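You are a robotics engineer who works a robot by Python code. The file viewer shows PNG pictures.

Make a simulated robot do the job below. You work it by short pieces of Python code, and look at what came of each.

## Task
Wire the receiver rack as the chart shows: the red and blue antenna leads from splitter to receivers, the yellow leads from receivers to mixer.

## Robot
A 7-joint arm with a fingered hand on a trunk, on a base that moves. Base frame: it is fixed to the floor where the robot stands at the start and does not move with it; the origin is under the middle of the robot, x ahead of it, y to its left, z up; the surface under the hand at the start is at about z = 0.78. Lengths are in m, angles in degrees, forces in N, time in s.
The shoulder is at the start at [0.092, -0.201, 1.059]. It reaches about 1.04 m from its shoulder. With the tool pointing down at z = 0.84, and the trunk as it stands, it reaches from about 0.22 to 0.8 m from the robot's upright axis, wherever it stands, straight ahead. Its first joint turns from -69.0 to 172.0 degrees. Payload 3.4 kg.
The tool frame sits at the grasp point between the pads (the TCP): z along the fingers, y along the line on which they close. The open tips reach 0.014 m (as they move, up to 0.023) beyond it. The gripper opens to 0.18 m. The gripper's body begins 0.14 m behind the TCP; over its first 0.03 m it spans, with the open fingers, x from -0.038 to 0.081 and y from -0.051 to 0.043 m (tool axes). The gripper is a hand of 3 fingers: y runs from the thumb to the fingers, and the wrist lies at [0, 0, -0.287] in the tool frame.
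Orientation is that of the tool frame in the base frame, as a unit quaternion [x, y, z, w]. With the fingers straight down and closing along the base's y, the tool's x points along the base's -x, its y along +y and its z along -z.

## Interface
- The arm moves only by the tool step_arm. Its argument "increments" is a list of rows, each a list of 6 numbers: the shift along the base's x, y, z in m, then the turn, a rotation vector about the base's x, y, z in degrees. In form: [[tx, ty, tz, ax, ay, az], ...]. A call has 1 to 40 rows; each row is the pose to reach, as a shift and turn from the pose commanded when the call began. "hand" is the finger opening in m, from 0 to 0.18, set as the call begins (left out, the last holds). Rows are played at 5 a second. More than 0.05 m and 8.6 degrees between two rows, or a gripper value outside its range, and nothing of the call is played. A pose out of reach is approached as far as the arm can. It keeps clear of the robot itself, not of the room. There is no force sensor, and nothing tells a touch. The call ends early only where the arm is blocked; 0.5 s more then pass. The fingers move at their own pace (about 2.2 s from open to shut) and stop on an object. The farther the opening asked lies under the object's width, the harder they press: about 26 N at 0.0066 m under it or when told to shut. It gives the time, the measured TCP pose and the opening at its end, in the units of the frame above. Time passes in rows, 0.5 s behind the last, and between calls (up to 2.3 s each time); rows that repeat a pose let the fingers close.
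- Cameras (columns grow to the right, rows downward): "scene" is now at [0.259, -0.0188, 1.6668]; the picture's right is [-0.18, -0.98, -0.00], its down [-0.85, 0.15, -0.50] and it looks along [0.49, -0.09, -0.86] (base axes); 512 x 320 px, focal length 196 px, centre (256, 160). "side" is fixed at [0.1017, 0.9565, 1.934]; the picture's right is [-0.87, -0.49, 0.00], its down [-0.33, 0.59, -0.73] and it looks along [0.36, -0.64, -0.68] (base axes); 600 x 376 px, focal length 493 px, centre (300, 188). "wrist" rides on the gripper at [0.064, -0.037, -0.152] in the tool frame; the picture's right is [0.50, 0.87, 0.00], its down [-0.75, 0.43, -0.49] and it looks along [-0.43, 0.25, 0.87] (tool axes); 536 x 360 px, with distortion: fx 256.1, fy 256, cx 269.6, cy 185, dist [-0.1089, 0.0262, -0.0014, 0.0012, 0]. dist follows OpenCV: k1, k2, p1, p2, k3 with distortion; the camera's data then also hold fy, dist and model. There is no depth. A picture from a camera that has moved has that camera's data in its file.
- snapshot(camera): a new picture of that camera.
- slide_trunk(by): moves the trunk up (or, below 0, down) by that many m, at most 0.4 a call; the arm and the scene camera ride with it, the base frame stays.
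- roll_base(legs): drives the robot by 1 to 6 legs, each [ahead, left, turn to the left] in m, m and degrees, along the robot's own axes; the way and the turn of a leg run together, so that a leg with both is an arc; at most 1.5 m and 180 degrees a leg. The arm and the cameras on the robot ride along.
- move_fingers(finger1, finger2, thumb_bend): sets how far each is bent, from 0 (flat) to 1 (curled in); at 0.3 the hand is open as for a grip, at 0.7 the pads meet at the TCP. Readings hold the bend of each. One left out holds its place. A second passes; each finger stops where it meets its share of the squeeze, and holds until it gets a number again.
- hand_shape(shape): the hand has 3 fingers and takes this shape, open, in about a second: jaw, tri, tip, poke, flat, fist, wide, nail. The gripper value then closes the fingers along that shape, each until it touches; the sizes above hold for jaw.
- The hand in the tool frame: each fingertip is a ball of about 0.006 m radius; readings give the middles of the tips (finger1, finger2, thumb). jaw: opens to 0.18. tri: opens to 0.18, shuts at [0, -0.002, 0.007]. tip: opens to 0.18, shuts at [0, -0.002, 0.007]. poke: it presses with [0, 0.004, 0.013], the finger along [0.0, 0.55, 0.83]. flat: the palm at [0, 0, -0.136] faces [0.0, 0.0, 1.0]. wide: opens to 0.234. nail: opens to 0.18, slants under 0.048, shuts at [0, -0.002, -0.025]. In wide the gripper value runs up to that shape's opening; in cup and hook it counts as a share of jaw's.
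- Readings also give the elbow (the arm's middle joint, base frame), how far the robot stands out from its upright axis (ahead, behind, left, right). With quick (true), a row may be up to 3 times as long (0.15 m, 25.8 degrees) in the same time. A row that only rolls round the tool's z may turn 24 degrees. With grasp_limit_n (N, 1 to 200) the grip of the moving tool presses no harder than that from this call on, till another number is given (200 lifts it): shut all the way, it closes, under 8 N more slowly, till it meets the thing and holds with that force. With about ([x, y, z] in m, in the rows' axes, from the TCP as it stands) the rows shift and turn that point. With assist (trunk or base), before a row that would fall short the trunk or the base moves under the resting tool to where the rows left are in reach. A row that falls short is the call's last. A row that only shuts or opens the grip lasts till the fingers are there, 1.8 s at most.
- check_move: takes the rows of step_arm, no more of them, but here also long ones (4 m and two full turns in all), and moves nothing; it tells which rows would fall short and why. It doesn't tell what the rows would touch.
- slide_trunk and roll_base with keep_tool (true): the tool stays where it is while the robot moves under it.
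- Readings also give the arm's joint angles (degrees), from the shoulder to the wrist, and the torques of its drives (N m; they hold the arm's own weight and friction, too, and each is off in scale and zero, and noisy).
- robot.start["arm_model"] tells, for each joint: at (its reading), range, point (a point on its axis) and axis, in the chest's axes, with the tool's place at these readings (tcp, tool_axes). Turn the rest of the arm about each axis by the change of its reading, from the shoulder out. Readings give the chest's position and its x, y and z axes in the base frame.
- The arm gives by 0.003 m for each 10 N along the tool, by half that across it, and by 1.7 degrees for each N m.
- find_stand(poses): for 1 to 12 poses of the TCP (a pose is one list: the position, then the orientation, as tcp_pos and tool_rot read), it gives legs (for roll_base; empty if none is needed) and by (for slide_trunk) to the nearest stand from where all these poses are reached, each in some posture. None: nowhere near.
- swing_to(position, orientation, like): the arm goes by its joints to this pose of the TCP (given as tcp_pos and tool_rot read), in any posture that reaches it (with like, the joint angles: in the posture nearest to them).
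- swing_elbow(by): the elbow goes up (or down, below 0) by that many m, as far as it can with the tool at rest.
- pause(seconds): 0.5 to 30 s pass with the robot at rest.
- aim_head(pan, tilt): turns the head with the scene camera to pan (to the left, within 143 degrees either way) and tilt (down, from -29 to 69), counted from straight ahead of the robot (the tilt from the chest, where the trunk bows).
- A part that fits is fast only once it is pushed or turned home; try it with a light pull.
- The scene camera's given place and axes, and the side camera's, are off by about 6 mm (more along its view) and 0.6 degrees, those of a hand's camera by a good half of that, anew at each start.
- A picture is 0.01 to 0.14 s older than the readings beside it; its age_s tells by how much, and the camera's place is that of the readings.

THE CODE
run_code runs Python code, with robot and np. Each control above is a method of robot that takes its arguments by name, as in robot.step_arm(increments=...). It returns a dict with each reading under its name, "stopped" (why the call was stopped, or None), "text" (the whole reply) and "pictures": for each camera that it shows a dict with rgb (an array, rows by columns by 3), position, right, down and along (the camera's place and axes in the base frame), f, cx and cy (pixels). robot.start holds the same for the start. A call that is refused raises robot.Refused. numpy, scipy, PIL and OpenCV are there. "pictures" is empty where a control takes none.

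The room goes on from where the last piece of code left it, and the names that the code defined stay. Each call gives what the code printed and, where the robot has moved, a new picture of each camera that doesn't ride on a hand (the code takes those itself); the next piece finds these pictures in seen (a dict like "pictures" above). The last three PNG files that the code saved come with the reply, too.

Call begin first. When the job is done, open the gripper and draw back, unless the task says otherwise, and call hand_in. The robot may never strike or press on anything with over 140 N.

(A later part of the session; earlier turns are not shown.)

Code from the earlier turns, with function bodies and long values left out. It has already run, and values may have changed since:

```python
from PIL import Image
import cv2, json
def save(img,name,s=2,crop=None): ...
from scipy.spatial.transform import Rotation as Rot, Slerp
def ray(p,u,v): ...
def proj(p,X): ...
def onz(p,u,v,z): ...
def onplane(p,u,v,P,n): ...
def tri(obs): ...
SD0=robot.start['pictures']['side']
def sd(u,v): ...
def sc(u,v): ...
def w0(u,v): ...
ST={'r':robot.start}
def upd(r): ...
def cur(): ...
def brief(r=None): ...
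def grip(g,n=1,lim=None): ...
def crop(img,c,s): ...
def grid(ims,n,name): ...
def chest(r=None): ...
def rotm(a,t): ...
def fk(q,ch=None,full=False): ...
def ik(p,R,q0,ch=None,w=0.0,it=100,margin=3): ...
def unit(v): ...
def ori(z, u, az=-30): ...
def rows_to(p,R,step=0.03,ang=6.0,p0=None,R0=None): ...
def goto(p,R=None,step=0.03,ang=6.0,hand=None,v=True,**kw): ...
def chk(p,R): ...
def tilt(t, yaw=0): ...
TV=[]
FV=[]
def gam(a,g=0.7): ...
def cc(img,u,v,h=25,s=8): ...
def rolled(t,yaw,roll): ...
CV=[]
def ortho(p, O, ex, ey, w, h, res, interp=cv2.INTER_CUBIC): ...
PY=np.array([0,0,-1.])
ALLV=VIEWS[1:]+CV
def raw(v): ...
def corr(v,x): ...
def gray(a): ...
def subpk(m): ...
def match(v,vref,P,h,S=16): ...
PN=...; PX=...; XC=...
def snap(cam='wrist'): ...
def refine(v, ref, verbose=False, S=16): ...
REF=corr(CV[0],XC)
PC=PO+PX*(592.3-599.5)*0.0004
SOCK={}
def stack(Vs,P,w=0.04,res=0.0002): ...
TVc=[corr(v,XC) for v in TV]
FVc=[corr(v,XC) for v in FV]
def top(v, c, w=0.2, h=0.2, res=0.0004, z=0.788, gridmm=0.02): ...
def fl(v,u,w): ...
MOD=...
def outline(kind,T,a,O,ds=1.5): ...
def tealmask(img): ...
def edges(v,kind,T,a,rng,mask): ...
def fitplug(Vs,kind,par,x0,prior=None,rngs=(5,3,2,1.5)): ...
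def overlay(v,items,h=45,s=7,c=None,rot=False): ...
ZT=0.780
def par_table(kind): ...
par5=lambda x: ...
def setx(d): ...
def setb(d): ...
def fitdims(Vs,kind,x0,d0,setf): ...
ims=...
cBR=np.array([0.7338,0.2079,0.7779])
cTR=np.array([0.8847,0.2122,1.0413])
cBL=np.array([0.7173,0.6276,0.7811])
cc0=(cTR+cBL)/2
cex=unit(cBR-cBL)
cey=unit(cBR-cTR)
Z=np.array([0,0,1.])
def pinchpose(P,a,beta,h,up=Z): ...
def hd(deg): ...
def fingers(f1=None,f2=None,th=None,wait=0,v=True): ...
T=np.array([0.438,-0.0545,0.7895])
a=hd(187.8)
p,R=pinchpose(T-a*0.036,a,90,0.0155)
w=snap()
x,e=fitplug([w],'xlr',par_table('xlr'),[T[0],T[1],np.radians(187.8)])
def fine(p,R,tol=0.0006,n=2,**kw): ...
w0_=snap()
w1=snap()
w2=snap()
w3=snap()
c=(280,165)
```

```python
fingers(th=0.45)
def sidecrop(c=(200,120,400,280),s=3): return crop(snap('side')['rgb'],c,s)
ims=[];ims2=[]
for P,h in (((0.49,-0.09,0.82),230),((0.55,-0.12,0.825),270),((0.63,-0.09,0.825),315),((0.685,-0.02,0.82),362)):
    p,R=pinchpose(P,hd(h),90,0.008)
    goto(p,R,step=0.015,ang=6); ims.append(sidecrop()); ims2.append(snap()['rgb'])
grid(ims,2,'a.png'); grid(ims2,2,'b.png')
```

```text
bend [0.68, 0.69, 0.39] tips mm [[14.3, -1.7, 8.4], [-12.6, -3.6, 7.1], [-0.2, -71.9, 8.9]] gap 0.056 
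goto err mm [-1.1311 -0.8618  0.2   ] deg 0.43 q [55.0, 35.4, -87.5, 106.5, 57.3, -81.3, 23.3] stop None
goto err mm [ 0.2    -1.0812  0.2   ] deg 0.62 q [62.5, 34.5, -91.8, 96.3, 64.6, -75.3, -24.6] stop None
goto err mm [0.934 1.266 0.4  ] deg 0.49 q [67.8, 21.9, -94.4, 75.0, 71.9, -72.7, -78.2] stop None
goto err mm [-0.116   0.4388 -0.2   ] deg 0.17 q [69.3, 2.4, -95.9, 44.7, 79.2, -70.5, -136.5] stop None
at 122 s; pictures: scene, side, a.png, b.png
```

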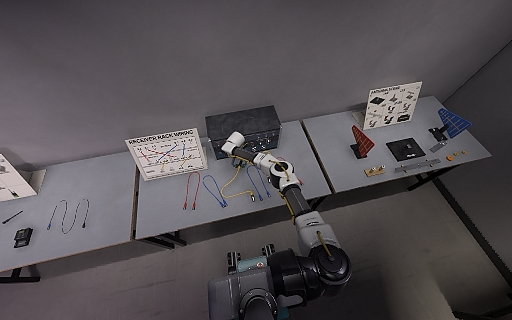

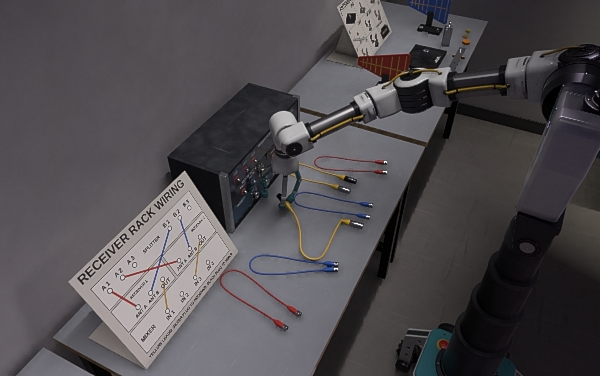

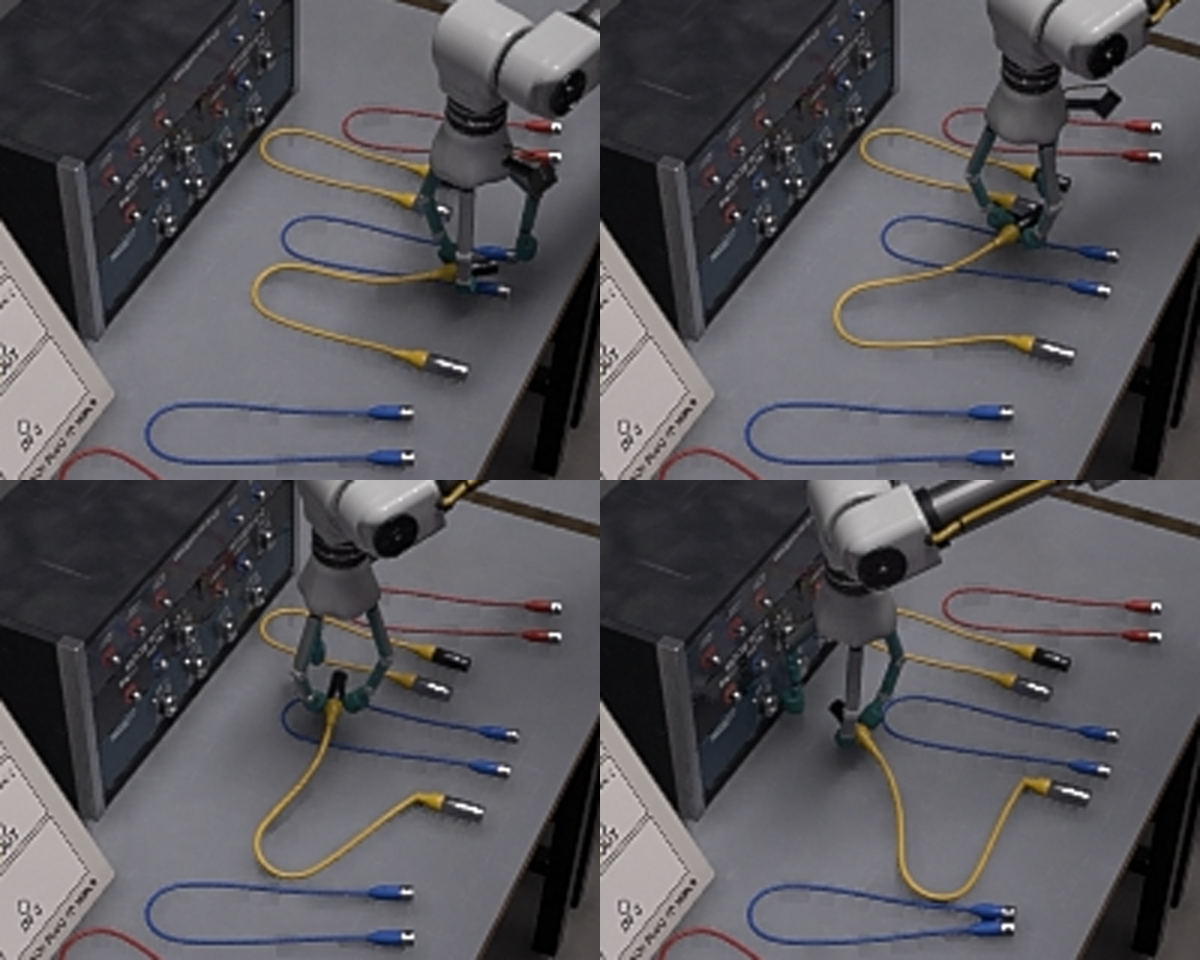

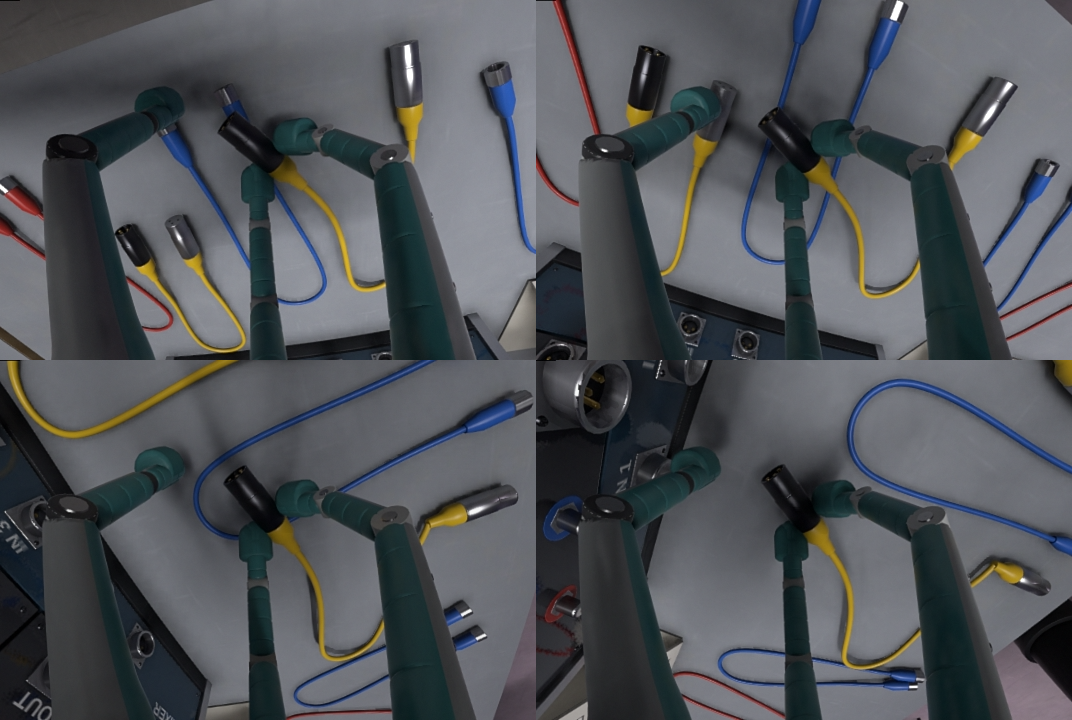

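```python
brief()
p,R=cur()
goto(p+np.array([-0.035,0,0]),R,step=0.012); brief()
def tipsW():
    p,R=cur(); return p+R.apply(np.array(ST['r']['fingertips']))
def inhand(kind,T,a,w=None,prior=True):
    w=w or snap(); tp=tipsW(); mid=(tp[0]+tp[1])/2
    x0=np.r_[T,np.arctan2(a[1],a[0]),np.arcsin(a[2])]
    def pr(x):
        T,a=par5(x); d=mid-T; return (d-a*np.dot(d,a))/0.001*1.0
    x,e=fitplug([w],kind,par5,x0,prior=pr if prior else None,rngs=(8,5,3,2,1.5))
    T,a=par5(x); d=mid-T
    print('plug tip',T,'yaw %.1f pitch %.1f'%tuple(np.degrees(x[3:])),'pinch s %.1f'%(-d@a*1000),'off',((d-a*(d@a))*1000).round(1),'e %.2f'%e)
    return T,a,w
tp=tipsW(); mid=(tp[0]+tp[1])/2
a=hd(-28); T,a,w=inhand('xlr',mid+a*0.033,a)
Image.fromarray(overlay(w,[('xlr',T,a)],70,6)).save('a.png')
```

```text
t 121.6 tcp [0.6895, -0.0194, 0.8268] rot [0.719, -0.695, 0.001, -0.001] gap 0.0588 bend [0.67, 0.7, 0.39] stop None
  q [69.3, 2.4, -95.9, 44.7, 79.2, -70.5, -136.5] elbow [0.3767, -0.1836, 1.2398] tips [[0.0132, 0.0015, 0.0075], [-0.0108, -0.008, 0.0063], [-0.0002, -0.0719, 0.0089]]
goto err mm [ 0.5 -0.7  0.8] deg 0.53 q [70.1, 9.7, -98.4, 61.0, 77.6, -70.6, -126.8] stop None
t 122.8 tcp [0.655, -0.0201, 0.8276] rot [0.717, -0.697, -0.001, 0.002] gap 0.0589 bend [0.67, 0.7, 0.39] stop None
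  q [70.1, 9.7, -98.4, 61.0, 77.6, -70.6, -126.8] elbow [0.379, -0.2332, 1.243] tips [[0.0132, 0.0015, 0.0075], [-0.0108, -0.009, 0.006], [-0.0002, -0.0719, 0.0089]]
plug tip [ 0.6898 -0.0388  0.824 ] yaw -28.4 pitch 5.7 pinch s 35.8 off [0.3 0.7 0.4] e 0.19
at 123 s; pictures: scene, side, a.png
```

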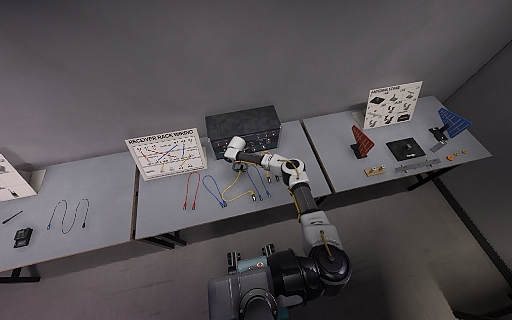

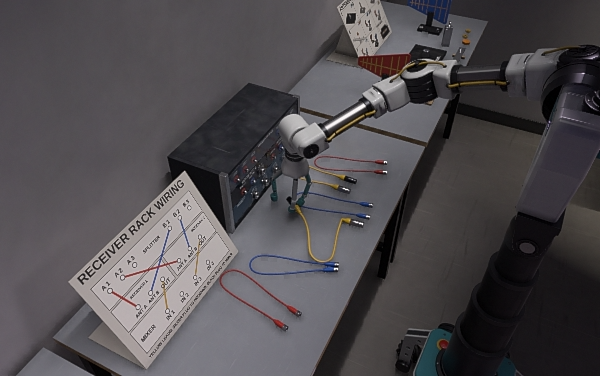

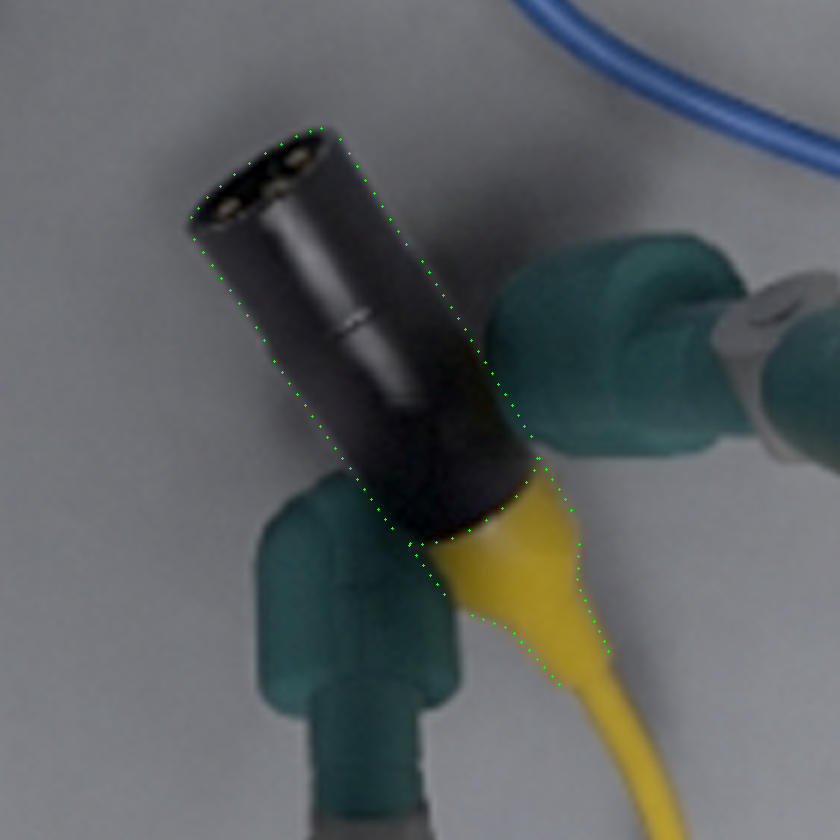

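```python
p,R=cur(); tp=tipsW(); mid=(tp[0]+tp[1])/2
Rz=Rot.from_euler('z',25,degrees=True)
tgt=np.array([0.665,-0.02,0.7905])
goto(tgt+Rz.apply(p-mid)+Z*0.02,Rz*R,step=0.01)
goto(tgt+Rz.apply(p-mid),Rz*R,step=0.008)
tp=tipsW(); mid=(tp[0]+tp[1])/2
T,a,w1=inhand('xlr',mid+hd(-5)*0.035,hd(-5))
fingers(0.66,0.66); fingers(0.6,0.6,0.4)
w2=snap()
p,R=cur(); goto(p+Z*0.06,R,step=0.015)
w3=snap()
grid([w1['rgb'],w2['rgb'],w3['rgb'],sidecrop()],2,'a.png')
```

```text
goto err mm [ 0.1685 -0.0136 -0.2643] deg 0.41 q [69.6, 7.9, -99.1, 57.1, 78.2, -69.5, -153.9] stop None
goto err mm [-0.8315 -1.5136 -0.3643] deg 0.16 q [67.8, 6.3, -99.1, 53.3, 77.9, -68.1, -155.3] stop None
plug tip [ 0.7003 -0.0286  0.7941] yaw -10.3 pitch -0.6 pinch s 36.0 off [-0.1 -0.2 -3.6] e 0.26
bend [0.65, 0.66, 0.45] tips mm [[16.3, 6.4, 7.9], [-15.7, 4.7, 7.9], [-0.2, -62.9, 7.4]] gap 0.0563 
bend [0.6, 0.6, 0.4] tips mm [[24.7, 13.7, 7.9], [-24.5, 13.1, 6.9], [0.2, -74.0, 6.6]] gap 0.0758 
goto err mm [-1.1  1.5  1. ] deg 0.19 q [72.9, 10.8, -98.4, 63.8, 79.2, -72.5, -150.6] stop None
at 130 s; pictures: scene, side, a.png
```

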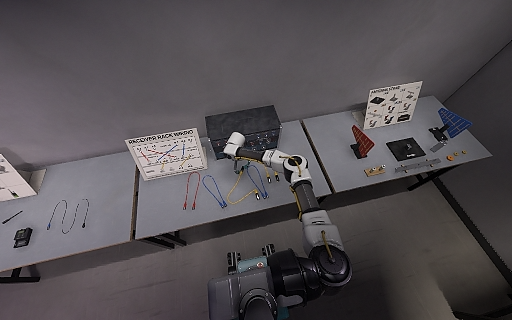

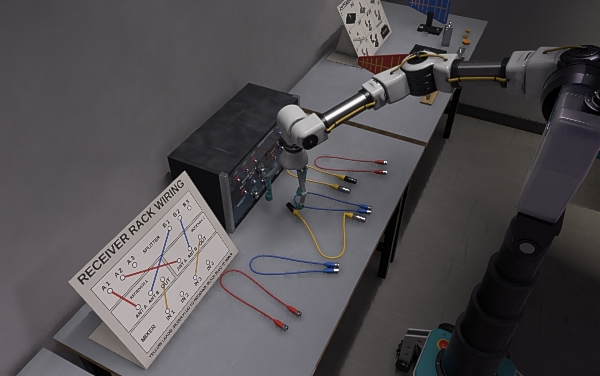

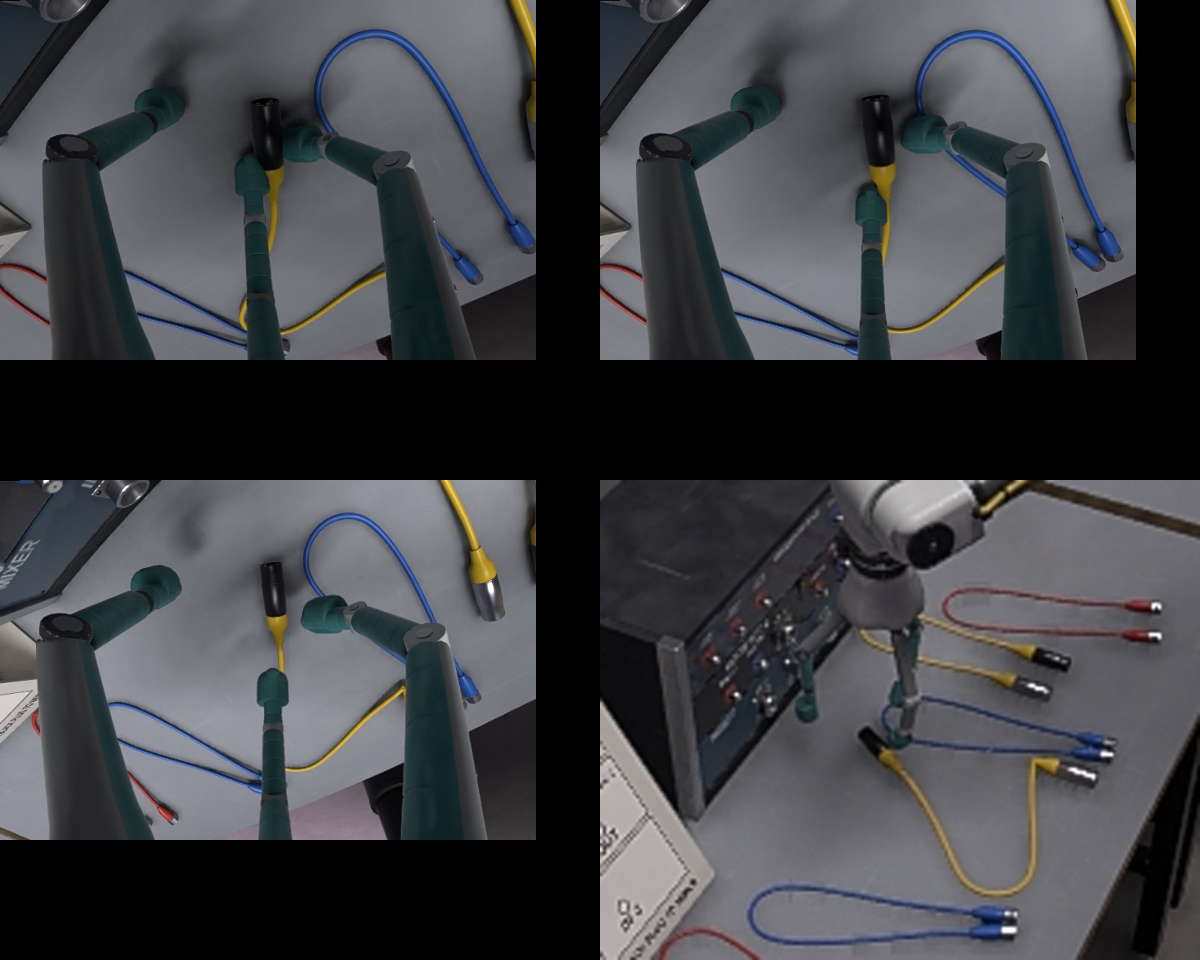

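```python
def totool(v):
    q=dict(v); Ri=v['R'].inv(); q['position']=Ri.apply(v['position']-v['tcp'])
    for k in ('right','down','along'): q[k]=Ri.apply(v[k])
    return q
wt=totool(w2); print(wt['position'])
def fplane(az,u,v,off):
    e=hd(az); n=np.cross(Z,e); n=n*np.sign(n@wt['position'])
    X=onplane(wt,u,v,n*off,n); return (np.array([X@e,X[2]])*1000).round(1)
print('f1 .6 knuckle',fplane(30,424,152,0.006),'distal',fplane(30,355,129,0.005))
print('th .4 knuckle',fplane(-90,72,146,0.006))
print('f1 .3 knuckle',fplane(30,470,145,0.006),'distal',fplane(30,437,94,0.005))
print('f1 .7 knuckle',fplane(30,384,167,0.006),'distal',fplane(30,320,144,0.005))
goto([0.58,-0.08,0.97],ori([0,0,-1],hd(-60),-90))
fingers(0.3,0.3,0.3,wait=1)
goto([0.56,-0.08,1.0],ori([0,0,-1],hd(-150)))
w=snap(); Image.fromarray(top(w,(0.59,-0.05),0.7,0.46,0.0006,gridmm=0.05)).save('a.png')
```

```text
[ 0.0598 -0.0374 -0.1546]
f1 .6 knuckle [ 64.  -72.4] distal [ 52.1 -23.8]
th .4 knuckle [ 78.3 -83. ]
f1 .3 knuckle [ 75.7 -80.3] distal [ 93.  -31.6]
f1 .7 knuckle [ 49.7 -69.8] distal [ 32.2 -19.9]
goto err mm [ 1.4 -0.2 -0.5] deg 0.36 q [76.8, 31.0, -90.6, 99.4, 77.0, -84.3, -50.8] stop None
bend [0.3, 0.3, 0.3] tips mm [[83.8, 48.2, 7.2], [-84.2, 47.7, 7.1], [-0.2, -96.9, 6.6]] gap 0.152 
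goto err mm [-1.7 -0.3 -0.1] deg 0.2 q [77.5, 32.9, -87.7, 104.8, 78.6, -88.3, -18.0] stop None
at 138 s; pictures: scene, side, a.png
```

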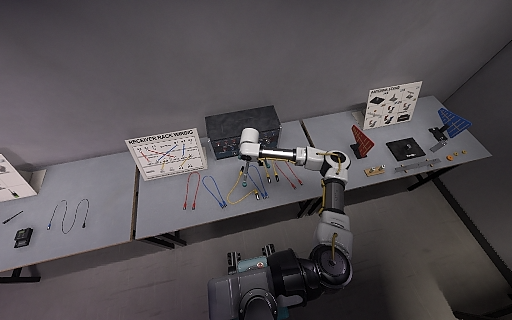

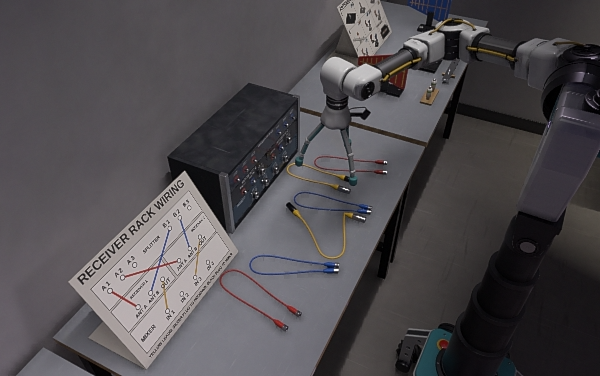

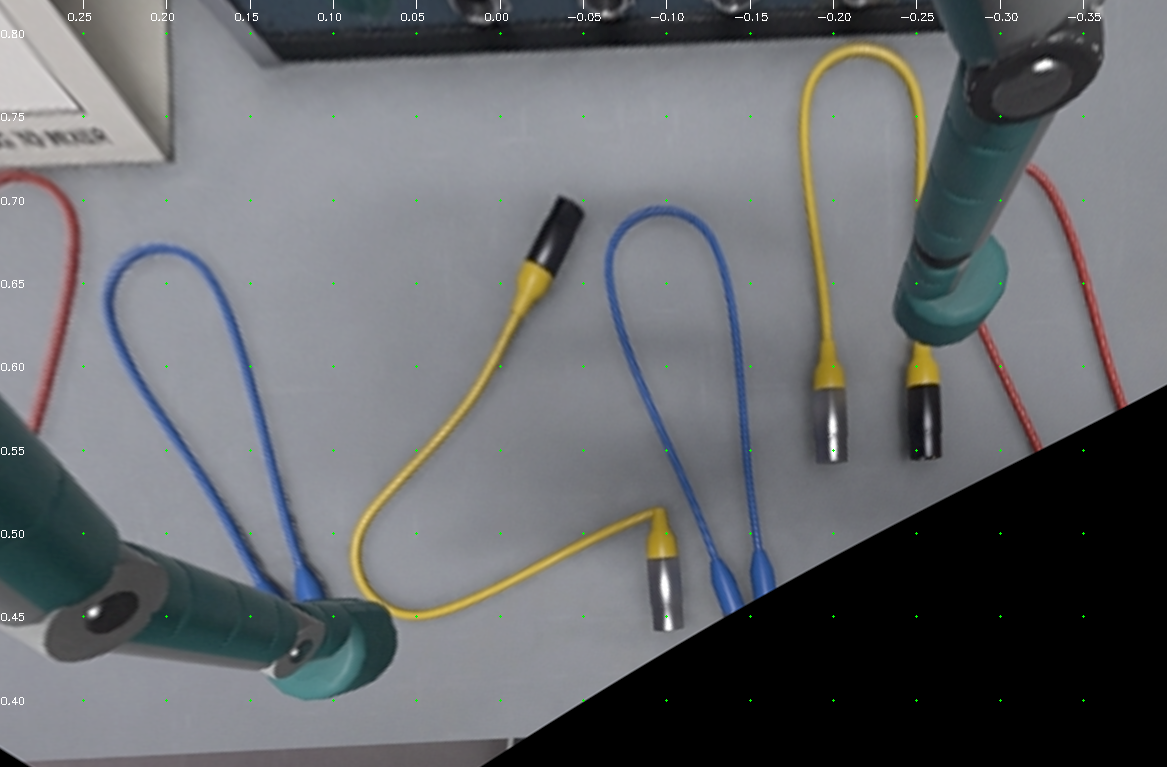

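```python
AZ=[30,150,-90]
def handpts(rs):
    # spheres (x,y,z,radius) in the tool frame, for finger tip radii rs in m
    out=[]
    for az,r in zip(AZ,rs):
        e=hd(az); rr=r*1000; xs=[6,29,96,138]
        K=np.array([np.interp(rr,xs,[50,62,77,90]),np.interp(rr,xs,[-70,-73,-80,-92])])
        D=np.array([np.interp(rr,xs,[32,52,93,122]),np.interp(rr,xs,[-20,-24,-32,-50])])
        Tt=np.array([rr,np.interp(rr,xs,[7,7,7,-15])]); B=np.array([27,-140.])
        d=unit(D-Tt); o=np.array([-d[1],d[0]])
        L=[(Tt,6),(Tt+d*8+o*3,10),(Tt+d*15+o*3,11),(D,7)]+[(D+(K-D)*t,7.5) for t in (.33,.66)]+[(K,9)]+[(K+(B-K)*t,9) for t in (.25,.5,.75,1)]
        out+=[np.r_[e*c[0]+Z*c[1],rad]/1000 for c,rad in L]
    out+=[np.array(x) for x in ([0,0,-0.165,0.05],[0,0,-0.21,0.04],[0,0,-0.25,0.05],[0,0,-0.29,0.07],[0,0,-0.34,0.07],[0.064,-0.037,-0.16,0.025])]
    return np.array(out)
RACKTOP=1.012
def clear(p,R,rs=None):
    if rs is None: rs=np.linalg.norm(np.array(ST['r']['fingertips'])[:,:2],axis=1)
    H=handpts(rs); X=p+R.apply(H[:,:3]); rad=H[:,3]
    dt=X[:,2]-ZT-rad
    u=(X-PC)@PX; dn=-(X-PC)@PN
    dr=np.linalg.norm(np.stack([np.maximum(dn,0),np.maximum(np.abs(u)-0.24,0),np.maximum(X[:,2]-RACKTOP,0)],1),axis=1)-rad
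    cn=np.cross(cex,cey); cn*=np.sign(cn[2]); Y=X-cc0
    dc=np.linalg.norm(np.stack([np.maximum(Y@cn,0),np.maximum(np.abs(Y@cex)-0.212,0),np.maximum(np.abs(Y@cey)-0.155,0)],1),axis=1)-rad
    return dict(table=(round(dt.min()*1000,1),int(dt.argmin())),rack=(round(dr.min()*1000,1),int(dr.argmin())),chart=round(dc.min()*1000,1))
def pathclear(p1,R1,rs=None):
    p0,R0=cur(); best={}
    for t in np.linspace(0,1,15):
        c=clear(p0+(np.array(p1)-p0)*t,Rot.from_rotvec((R1*R0.inv()).as_rotvec()*t)*R0,rs)
        for k,v in c.items():
            v=v[0] if isinstance(v,tuple) else v
            best[k]=min(best.get(k,999),float(v))
    return best
def go(p,R=None,mt=12,mr=8,**kw):
    if R is None: R=cur()[1]
    c=pathclear(p,R)
    if c['table']<mt or c['rack']<mr or c['chart']<10: raise Exception('clearance '+str(c))
    return goto(p,R,**kw)
def locate(kind,T,yaw,w=None,v=True):
    w=w or snap(); x,e=fitplug([w],kind,par_table(kind),[T[0],T[1],np.radians(yaw)],rngs=(8,5,3,2,1.5))
    T,a=par_table(kind)(x)
    if v: print(kind,'tip',T,'yaw %.1f e %.2f'%(np.degrees(x[2]),e))
    return T,a,w
T,a,w=locate('xlr',[0.699,-0.042],-24,w)
grip(0.036,2); brief()
p,R=pinchpose(T-a*0.045,a,35,0.0155)
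print(clear(p,R))
go(p+Z*0.12-a*0.03,R); go(p+Z*0.03,R)
T,a,w=locate('xlr',T,-24)
grid([overlay(w,[('xlr',T,a)],70,5,rot=True),sidecrop((240,130,380,270),5)],2,'a.png')
```

```text
xlr tip [ 0.6947 -0.0429  0.7895] yaw -27.0 e 0.17
t 141.0 tcp [0.5583, -0.0802, 0.9999] rot [0.001, 1.0, 0.001, -0.001] gap 0.0354 bend [0.62, 0.62, 0.62] stop None
  q [77.5, 32.9, -87.7, 104.8, 78.6, -88.3, -18.0] elbow [0.3499, -0.3843, 1.3045] tips [[0.0205, 0.0121, 0.0069], [-0.022, 0.012, 0.007], [-0.0004, -0.0238, 0.0071]]
{'table': (np.float64(-3.8), 12), 'rack': (np.float64(114.4), 23), 'chart': np.float64(187.6)}
goto err mm [ 1.4378  0.4163 -0.1456] deg 0.42 q [78.4, 4.8, -129.6, 95.1, 30.4, -93.0, -38.4] stop None
goto err mm [-0.7969  1.7272 -0.1456] deg 0.23 q [64.5, 5.0, -125.5, 77.1, 19.4, -84.7, -44.2] stop None
xlr tip [ 0.6942 -0.0435  0.7895] yaw -26.7 e 0.12
at 146 s; pictures: scene, side, a.png
```

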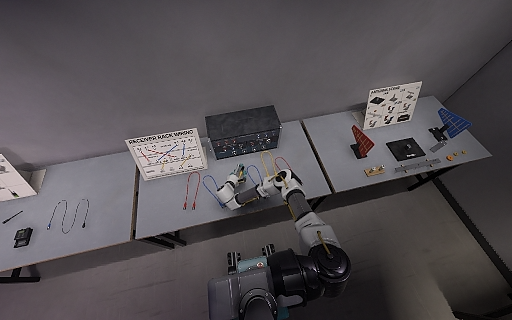

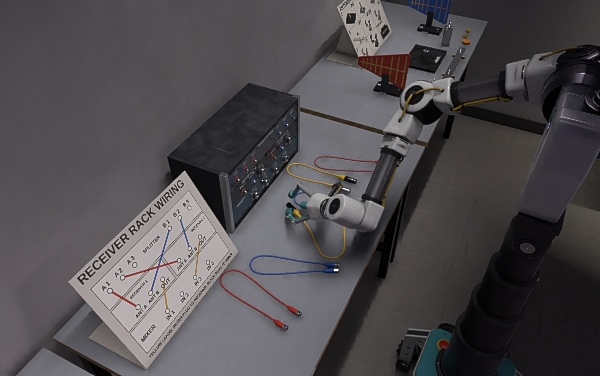

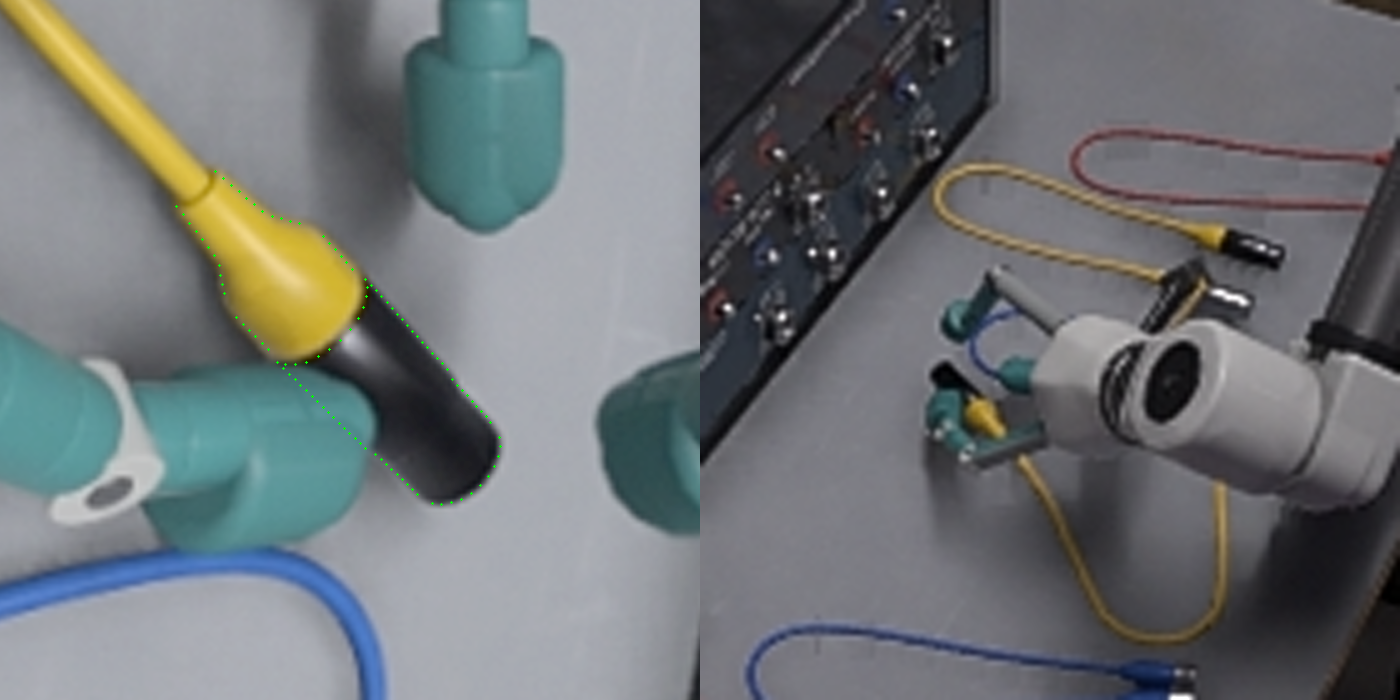

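```python
def meas():
    r=ST['r']; return np.array(r['tcp_pos'],float),Rot.from_quat(r['tool_rot'])
EST={'p':meas()[0],'R':meas()[1]}
def cur(): return EST['p'].copy(),EST['R']
def reset(): EST['p'],EST['R']=meas()
def goto(p,R=None,step=0.03,ang=6.0,hand=None,v=True,gain=0.35,**kw):
    if R is None: R=cur()[1]
    p=np.array(p,float)
    if hand is not None: kw['hand']=hand
    while True:
        p0,R0=cur(); rows=rows_to(p,R,step,ang)
        r=upd(robot.step_arm(increments=[[float(x) for x in w] for w in rows[:40]],**kw))
        l=np.array(rows[:40][-1]); pe=p0+l[:3]; Re=Rot.from_rotvec(l[3:],degrees=True)*R0
        pm,Rm=meas(); dp=pm-pe; dr=(Rm*Re.inv()).as_rotvec()
        g=1.0 if (r['stopped'] or np.linalg.norm(dp)>0.008) else gain
        EST['p']=pe+g*dp; EST['R']=Rot.from_rotvec(g*dr)*Re
        if len(rows)<=40 or r['stopped']: break
    if v or r['stopped']: print('meas-goal mm',((pm-p)*1000).round(1),'deg',(Rm*R.inv()).as_rotvec(degrees=True).round(2),'q',r['joint angles'],r['stopped'] or '')
    return r
# nominal camera in the tool frame, averaged
_v=[corr(v,XC) for v in ALLV+TV+FV]
CAMP=np.mean([v['R'].inv().apply(v['position']-v['tcp']) for v in _v],0)
CAMR=Rot.from_matrix([(v['R'].inv()*Rot.from_matrix(np.array([v['right'],v['down'],v['along']]).T)).as_matrix() for v in _v]).mean()
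print(CAMP,np.std([v['R'].inv().apply(v['position']-v['tcp']) for v in _v],0),CAMR.as_matrix())
def atpose(v,p,R):
    q={k:x for k,x in v.items() if k!='rawp'}; q['position']=p+R.apply(CAMP); q['right'],q['down'],q['along']=(R*CAMR).as_matrix().T; q['tcp']=p; q['R']=R; return q
def snap(cam='wrist'):
    r=robot.snapshot(camera=cam); p=r['pictures'][cam]
    return atpose(p,*cur()) if cam=='wrist' else p
def tips(): return (np.array(ST['r']['fingertips'])*1000).round(1).tolist()
p,R=pinchpose(T-a*0.045,a,35,0.0155)
for dz in (0.012,0.006,0.003,0.001,-0.001,-0.003):
    goto(p+Z*dz,R,step=0.006); print(dz,tips(),(tipsW()[:,2]-ZT).round(4),ST['r']['joint torques'])
w=snap()
grid([overlay(w,[('xlr',T,a)],70,5,rot=True),sidecrop((240,130,380,270),5)],2,'a.png')
```

```text
[ 0.0616 -0.0369 -0.1543] [0.0008 0.0008 0.0011] [[ 0.498  -0.7548 -0.4269]
 [ 0.8672  0.4329  0.2461]
 [-0.0009 -0.4928  0.8702]]
meas-goal mm [ 1.6 -0.7 -0.2] deg [0.33 0.15 0.07] q [63.0, 4.7, -126.4, 74.4, 18.3, -82.5, -43.7] 
0.012 [[20.5, 12.1, 6.9], [-22.0, 12.0, 7.0], [-0.4, -23.8, 7.1]] [0.0189 0.0189 0.0481] [19.96, -0.53, 5.57, 1.01, -1.06, -0.42, -0.03]
meas-goal mm [-0.2 -1.4  0.8] deg [-0.18  0.39  0.25] q [62.3, 4.1, -126.7, 73.2, 18.4, -82.2, -43.9] 
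0.006 [[20.5, 12.1, 6.9], [-22.0, 12.0, 7.0], [-0.4, -23.8, 7.1]] [0.0133 0.0132 0.0425] [19.56, -1.04, 5.74, 0.36, -0.97, -0.46, -0.13]
meas-goal mm [-1.4  0.1  0.9] deg [-0.18  0.2   0.18] q [62.0, 3.9, -126.8, 72.5, 18.3, -81.9, -43.9] 
0.003 [[20.5, 12.1, 6.9], [-22.0, 12.0, 7.0], [-0.4, -23.8, 7.1]] [0.0103 0.0103 0.0396] [19.5, -1.26, 5.82, 0.38, -1.04, -0.49, -0.04]
meas-goal mm [-0.6  0.1 -0.6] deg [-0.2  -0.24 -0.34] q [61.1, 3.7, -125.8, 71.5, 17.5, -82.4, -44.2] 
0.001 [[20.5, 12.1, 6.9], [-22.0, 12.0, 7.0], [-0.4, -23.8, 7.1]] [0.0078 0.0078 0.0371] [19.3, -1.45, 5.75, 0.53, -1.09, -0.59, -0.1]
meas-goal mm [ 1.3 -0.6  1.1] deg [-0.25 -0.08 -0.  ] q [61.0, 3.8, -126.0, 71.4, 17.2, -81.9, -44.2] 
-0.001 [[21.1, 11.0, 7.8], [-20.8, 11.6, 7.3], [-0.4, -23.8, 7.1]] [0.0068 0.0065 0.0357] [19.26, -0.36, 5.16, 0.81, -0.59, -0.23, -0.09]
meas-goal mm [ 1.  -1.   1.8] deg [-0.19 -0.28  0.14] q [60.9, 3.8, -126.0, 71.1, 17.0, -81.7, -44.2] 
-0.003 [[20.9, 10.0, 7.0], [-20.5, 9.8, 6.6], [-0.4, -23.8, 7.1]] [0.0063 0.0066 0.0339] [16.82, -0.52, 4.75, 1.07, 0.27, 0.15, -0.14]
at 150 s; pictures: scene, side, a.png
```

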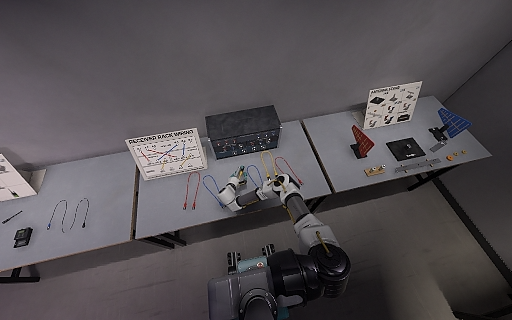

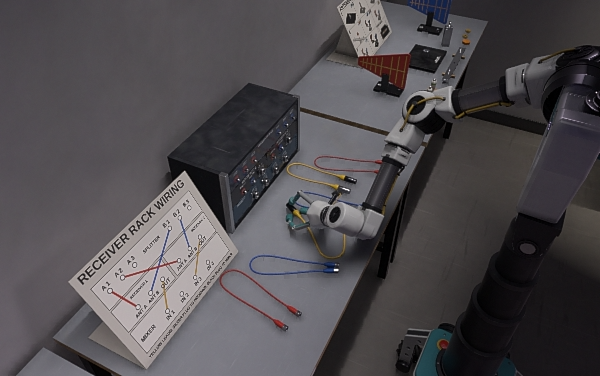

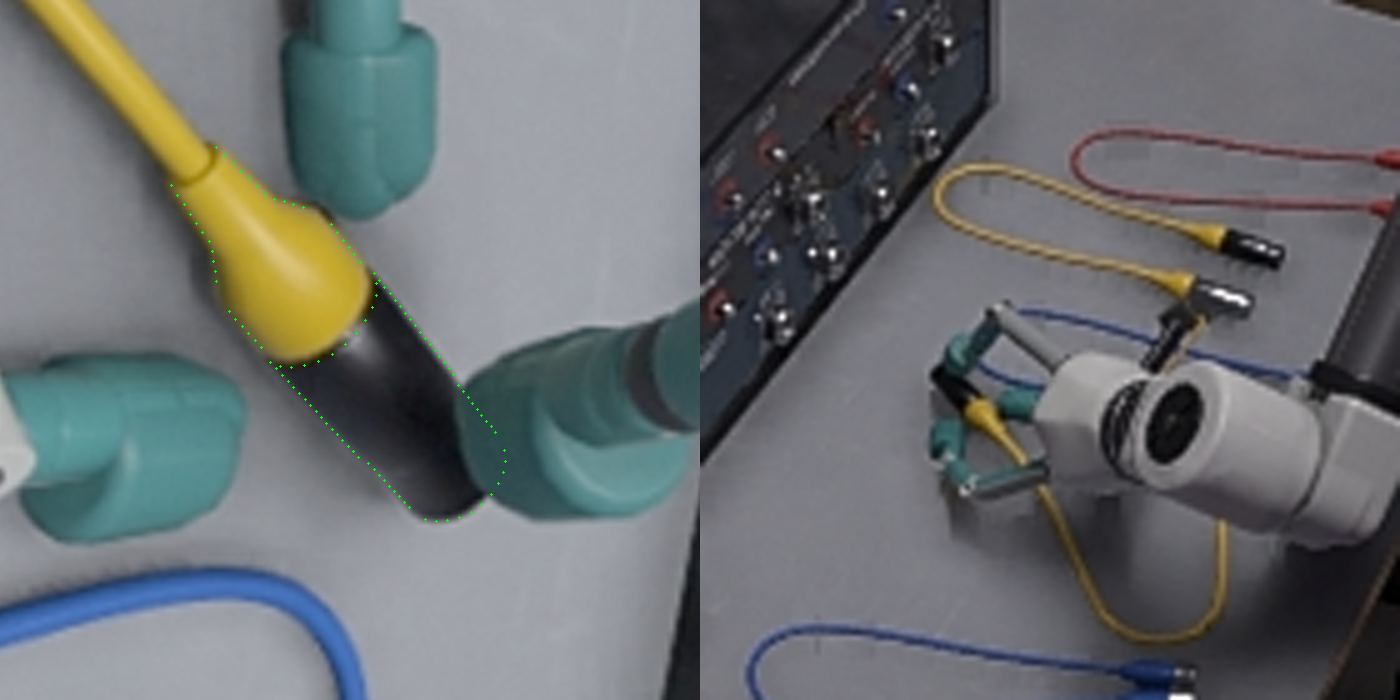

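```python
ws=[]
grip(0.022,2); print(tips(),ST['r']['finger_gap']); ws.append(snap())
grip(0.0,5); print(tips(),ST['r']['finger_gap'],ST['r']['joint torques']); ws.append(snap())
p,R=cur(); goto(p+Z*0.025,R,step=0.006); print(tips(),ST['r']['finger_gap']); ws.append(snap())
T1,a1,w=inhand('xlr',T+Z*0.022,a)
grid([overlay(x,[],70,4,c=(270,165),rot=True) for x in ws]+[overlay(w,[('xlr',T1,a1)],70,4,c=(270,165),rot=True)],2,'a.png')
Image.fromarray(sidecrop((240,130,380,270),5)).save('b.png')
```

```text
[[13.0, 5.8, 6.5], [-14.2, 7.0, 7.4], [0.1, -12.8, 4.3]] 0.022
[[11.3, 5.7, 5.5], [-14.8, 7.4, 6.0], [-0.1, -9.7, 3.2]] 0.0226 [18.27, -1.62, 5.45, 1.01, -0.6, -0.12, -0.08]
meas-goal mm [-0.1 -0.5 -0.7] deg [-0.07  0.03  0.11] q [62.8, 5.4, -124.6, 75.8, 17.4, -84.2, -45.2] 
[[9.8, 6.3, 4.7], [-14.8, 7.4, 6.0], [0.1, -8.8, 4.4]] 0.0223
plug tip [ 0.6923 -0.0423  0.8143] yaw -28.5 pitch -2.5 pinch s 42.4 off [ 0.2  0.6 -1.6] e 0.19
at 154 s; pictures: scene, side, a.png, b.png
```

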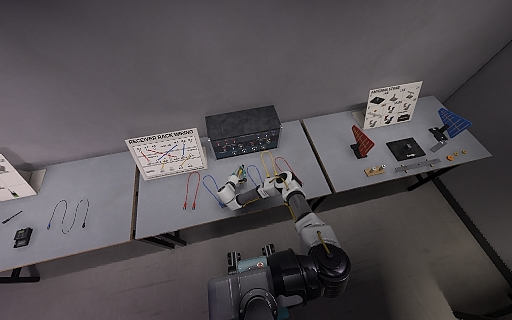

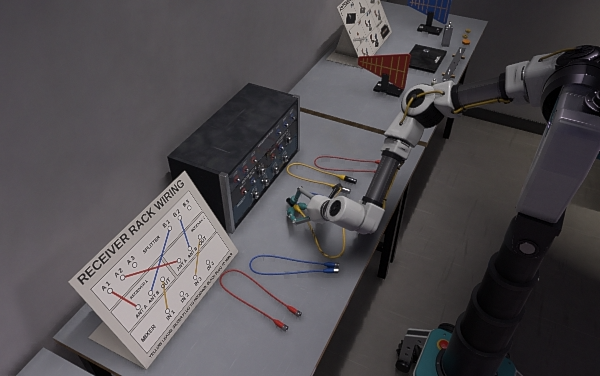

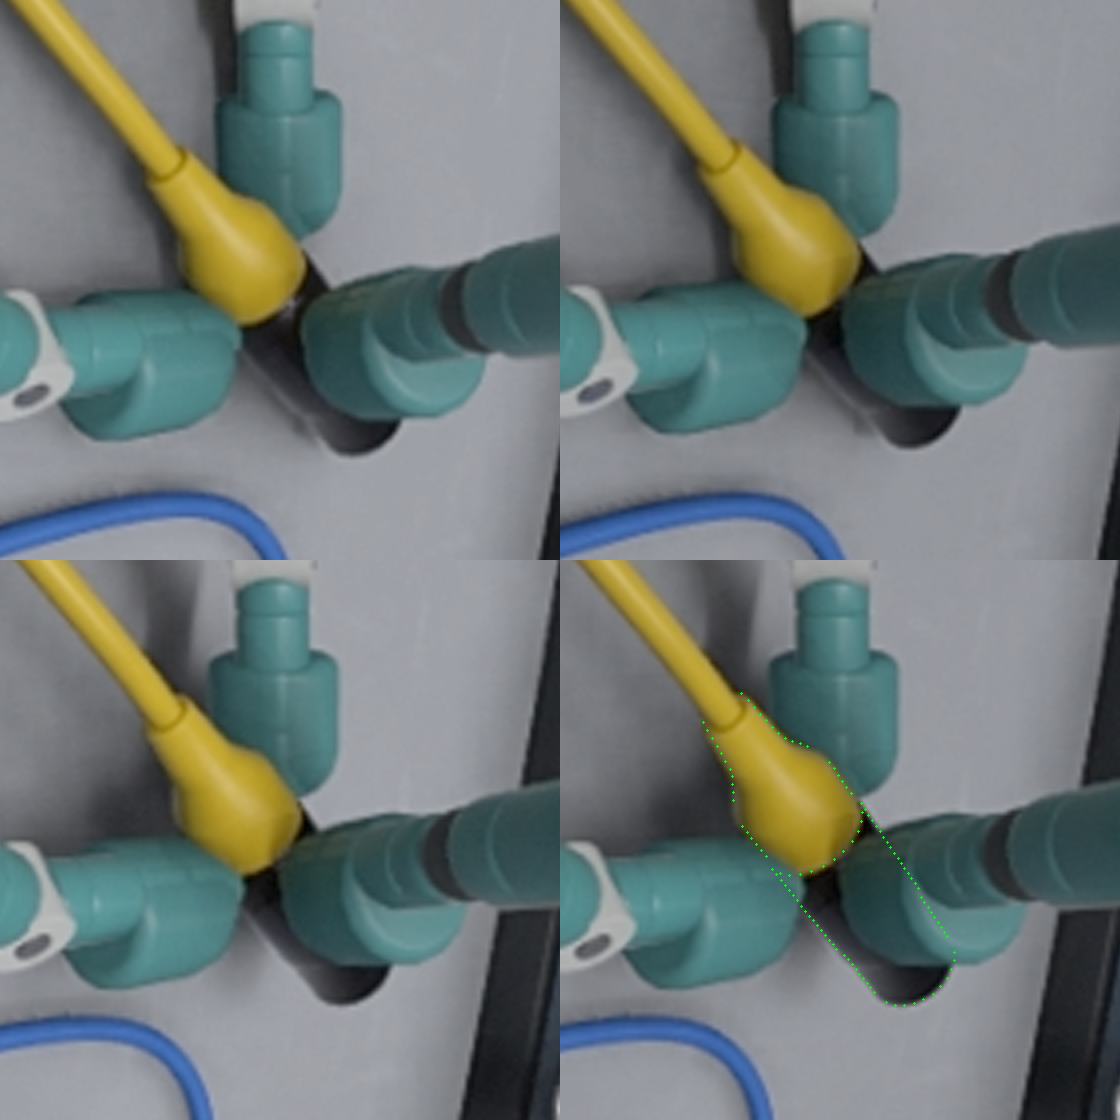

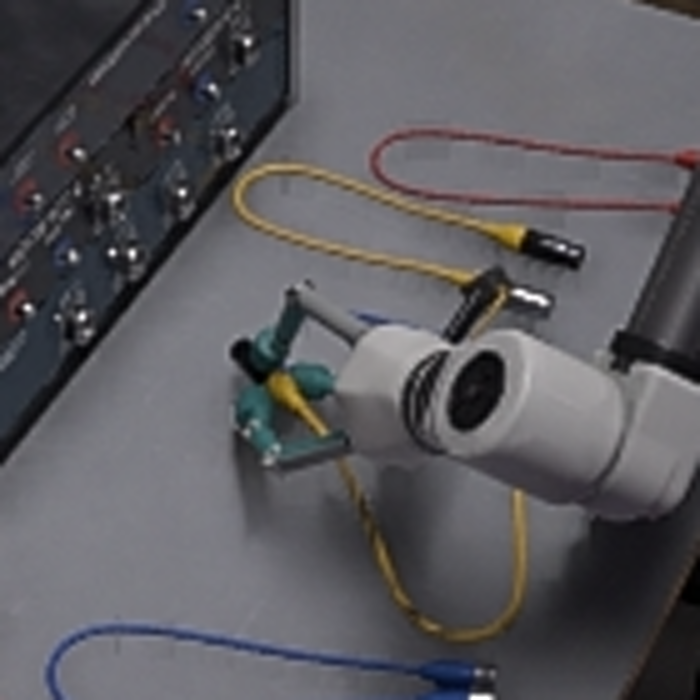

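```python
grid([overlay(x,[],22,12,c=c) for x,c in ((w1,(265,108)),(w2,(276,105)),(w3,(272,90)))],3,'b.png')
HOLD={}
def sethold(kind,T,a):
    p,R=cur(); HOLD.update(kind=kind,T=R.inv().apply(T-p),a=R.inv().apply(a))
def held():
    p,R=cur(); return p+R.apply(HOLD['T']),R.apply(HOLD['a'])
def handfor(T,a,roll=0):
    # hand pose that puts the held plug's tip at T along a; roll 0 = thumb on top, + = clockwise seen from the robot
    at=HOLD['a']; ut=unit(np.array([0,-1,0])-at*np.dot([0,-1,0],at))
    a=unit(a); u=Rot.from_rotvec(a*np.radians(roll)).apply(unit(Z-a*a[2]))
    R=Rot.from_matrix(np.array([a,u,np.cross(a,u)]).T@np.array([at,ut,np.cross(at,ut)]))
    return np.array(T)-R.apply(HOLD['T']),R
sethold('xlr',T1,a1); print(HOLD)
S=SOCK['IN1']
p,R=handfor(S-PN*0.06,PN); go(p,R,step=0.012,ang=4)
p,R=handfor(S-PN*0.03,PN); go(p,R,step=0.01)
T1,a1,w=inhand('xlr',*held()); print(tips())
def circ(C,r,n=40):
    t=np.linspace(0,2*np.pi,n,endpoint=False); return C+r*(np.outer(np.cos(t),PX)+np.outer(np.sin(t),PY))
def drawpts(im,v,P,c,h,s,col):
    for u in np.atleast_2d(proj(v,P)): cv2.circle(im,(int(round((u[0]-c[0]+h)*s)),int(round((u[1]-c[1]+h)*s))),1,col,-1)
def upright(im,v):
    # turn the picture so that up is up
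    d=np.array([v['right']@Z,v['down']@Z]); ang=np.degrees(np.arctan2(d[0],-d[1]))
    M=cv2.getRotationMatrix2D((im.shape[1]/2,im.shape[0]/2),ang,1); return cv2.warpAffine(im,M,(im.shape[1],im.shape[0]),flags=cv2.INTER_CUBIC)
def show(v,kind,T,a,S,h=60,s=6):
    c=proj(v,T-a*0.012); im=overlay(v,[(kind,T,a)],h,s,c=c)
    if S is not None: drawpts(im,v,circ(S-PN*0.0105,0.0125 if kind=='xlr' else 0.0045),c,h,s,(255,0,255))
    return upright(im,v)
wr,dx=refine(dict(w,rawp=None) if False else w,REF,True) if False else (w,None)
grid([show(w,'xlr',T1,a1,S),upright(np.pad(w['rgb'],((180,180),(92,92),(0,0))),w)],2,'a.png')
```

```text
{'kind': 'xlr', 'T': array([-0.0004, -0.0171,  0.0402]), 'a': array([ 0.034 , -0.5354,  0.8439])}
meas-goal mm [ 0.5 -0.2 -2.6] deg [0.39 0.35 0.05] q [64.3, 19.0, -125.2, 80.0, -9.0, -57.0, -53.7] 
meas-goal mm [ 0.  -0.3 -2. ] deg [ 0.19 -0.09 -0.07] q [64.3, 17.1, -124.4, 74.2, -8.2, -53.0, -53.9] 
plug tip [0.7672 0.0005 0.8197] yaw 0.5 pitch -5.2 pinch s 44.8 off [-0.  -0.9 -0.2] e 0.18
[[9.8, 6.3, 4.7], [-14.8, 7.4, 6.0], [0.7, -10.0, 3.4]]
at 158 s; pictures: scene, side, b.png, a.png
```

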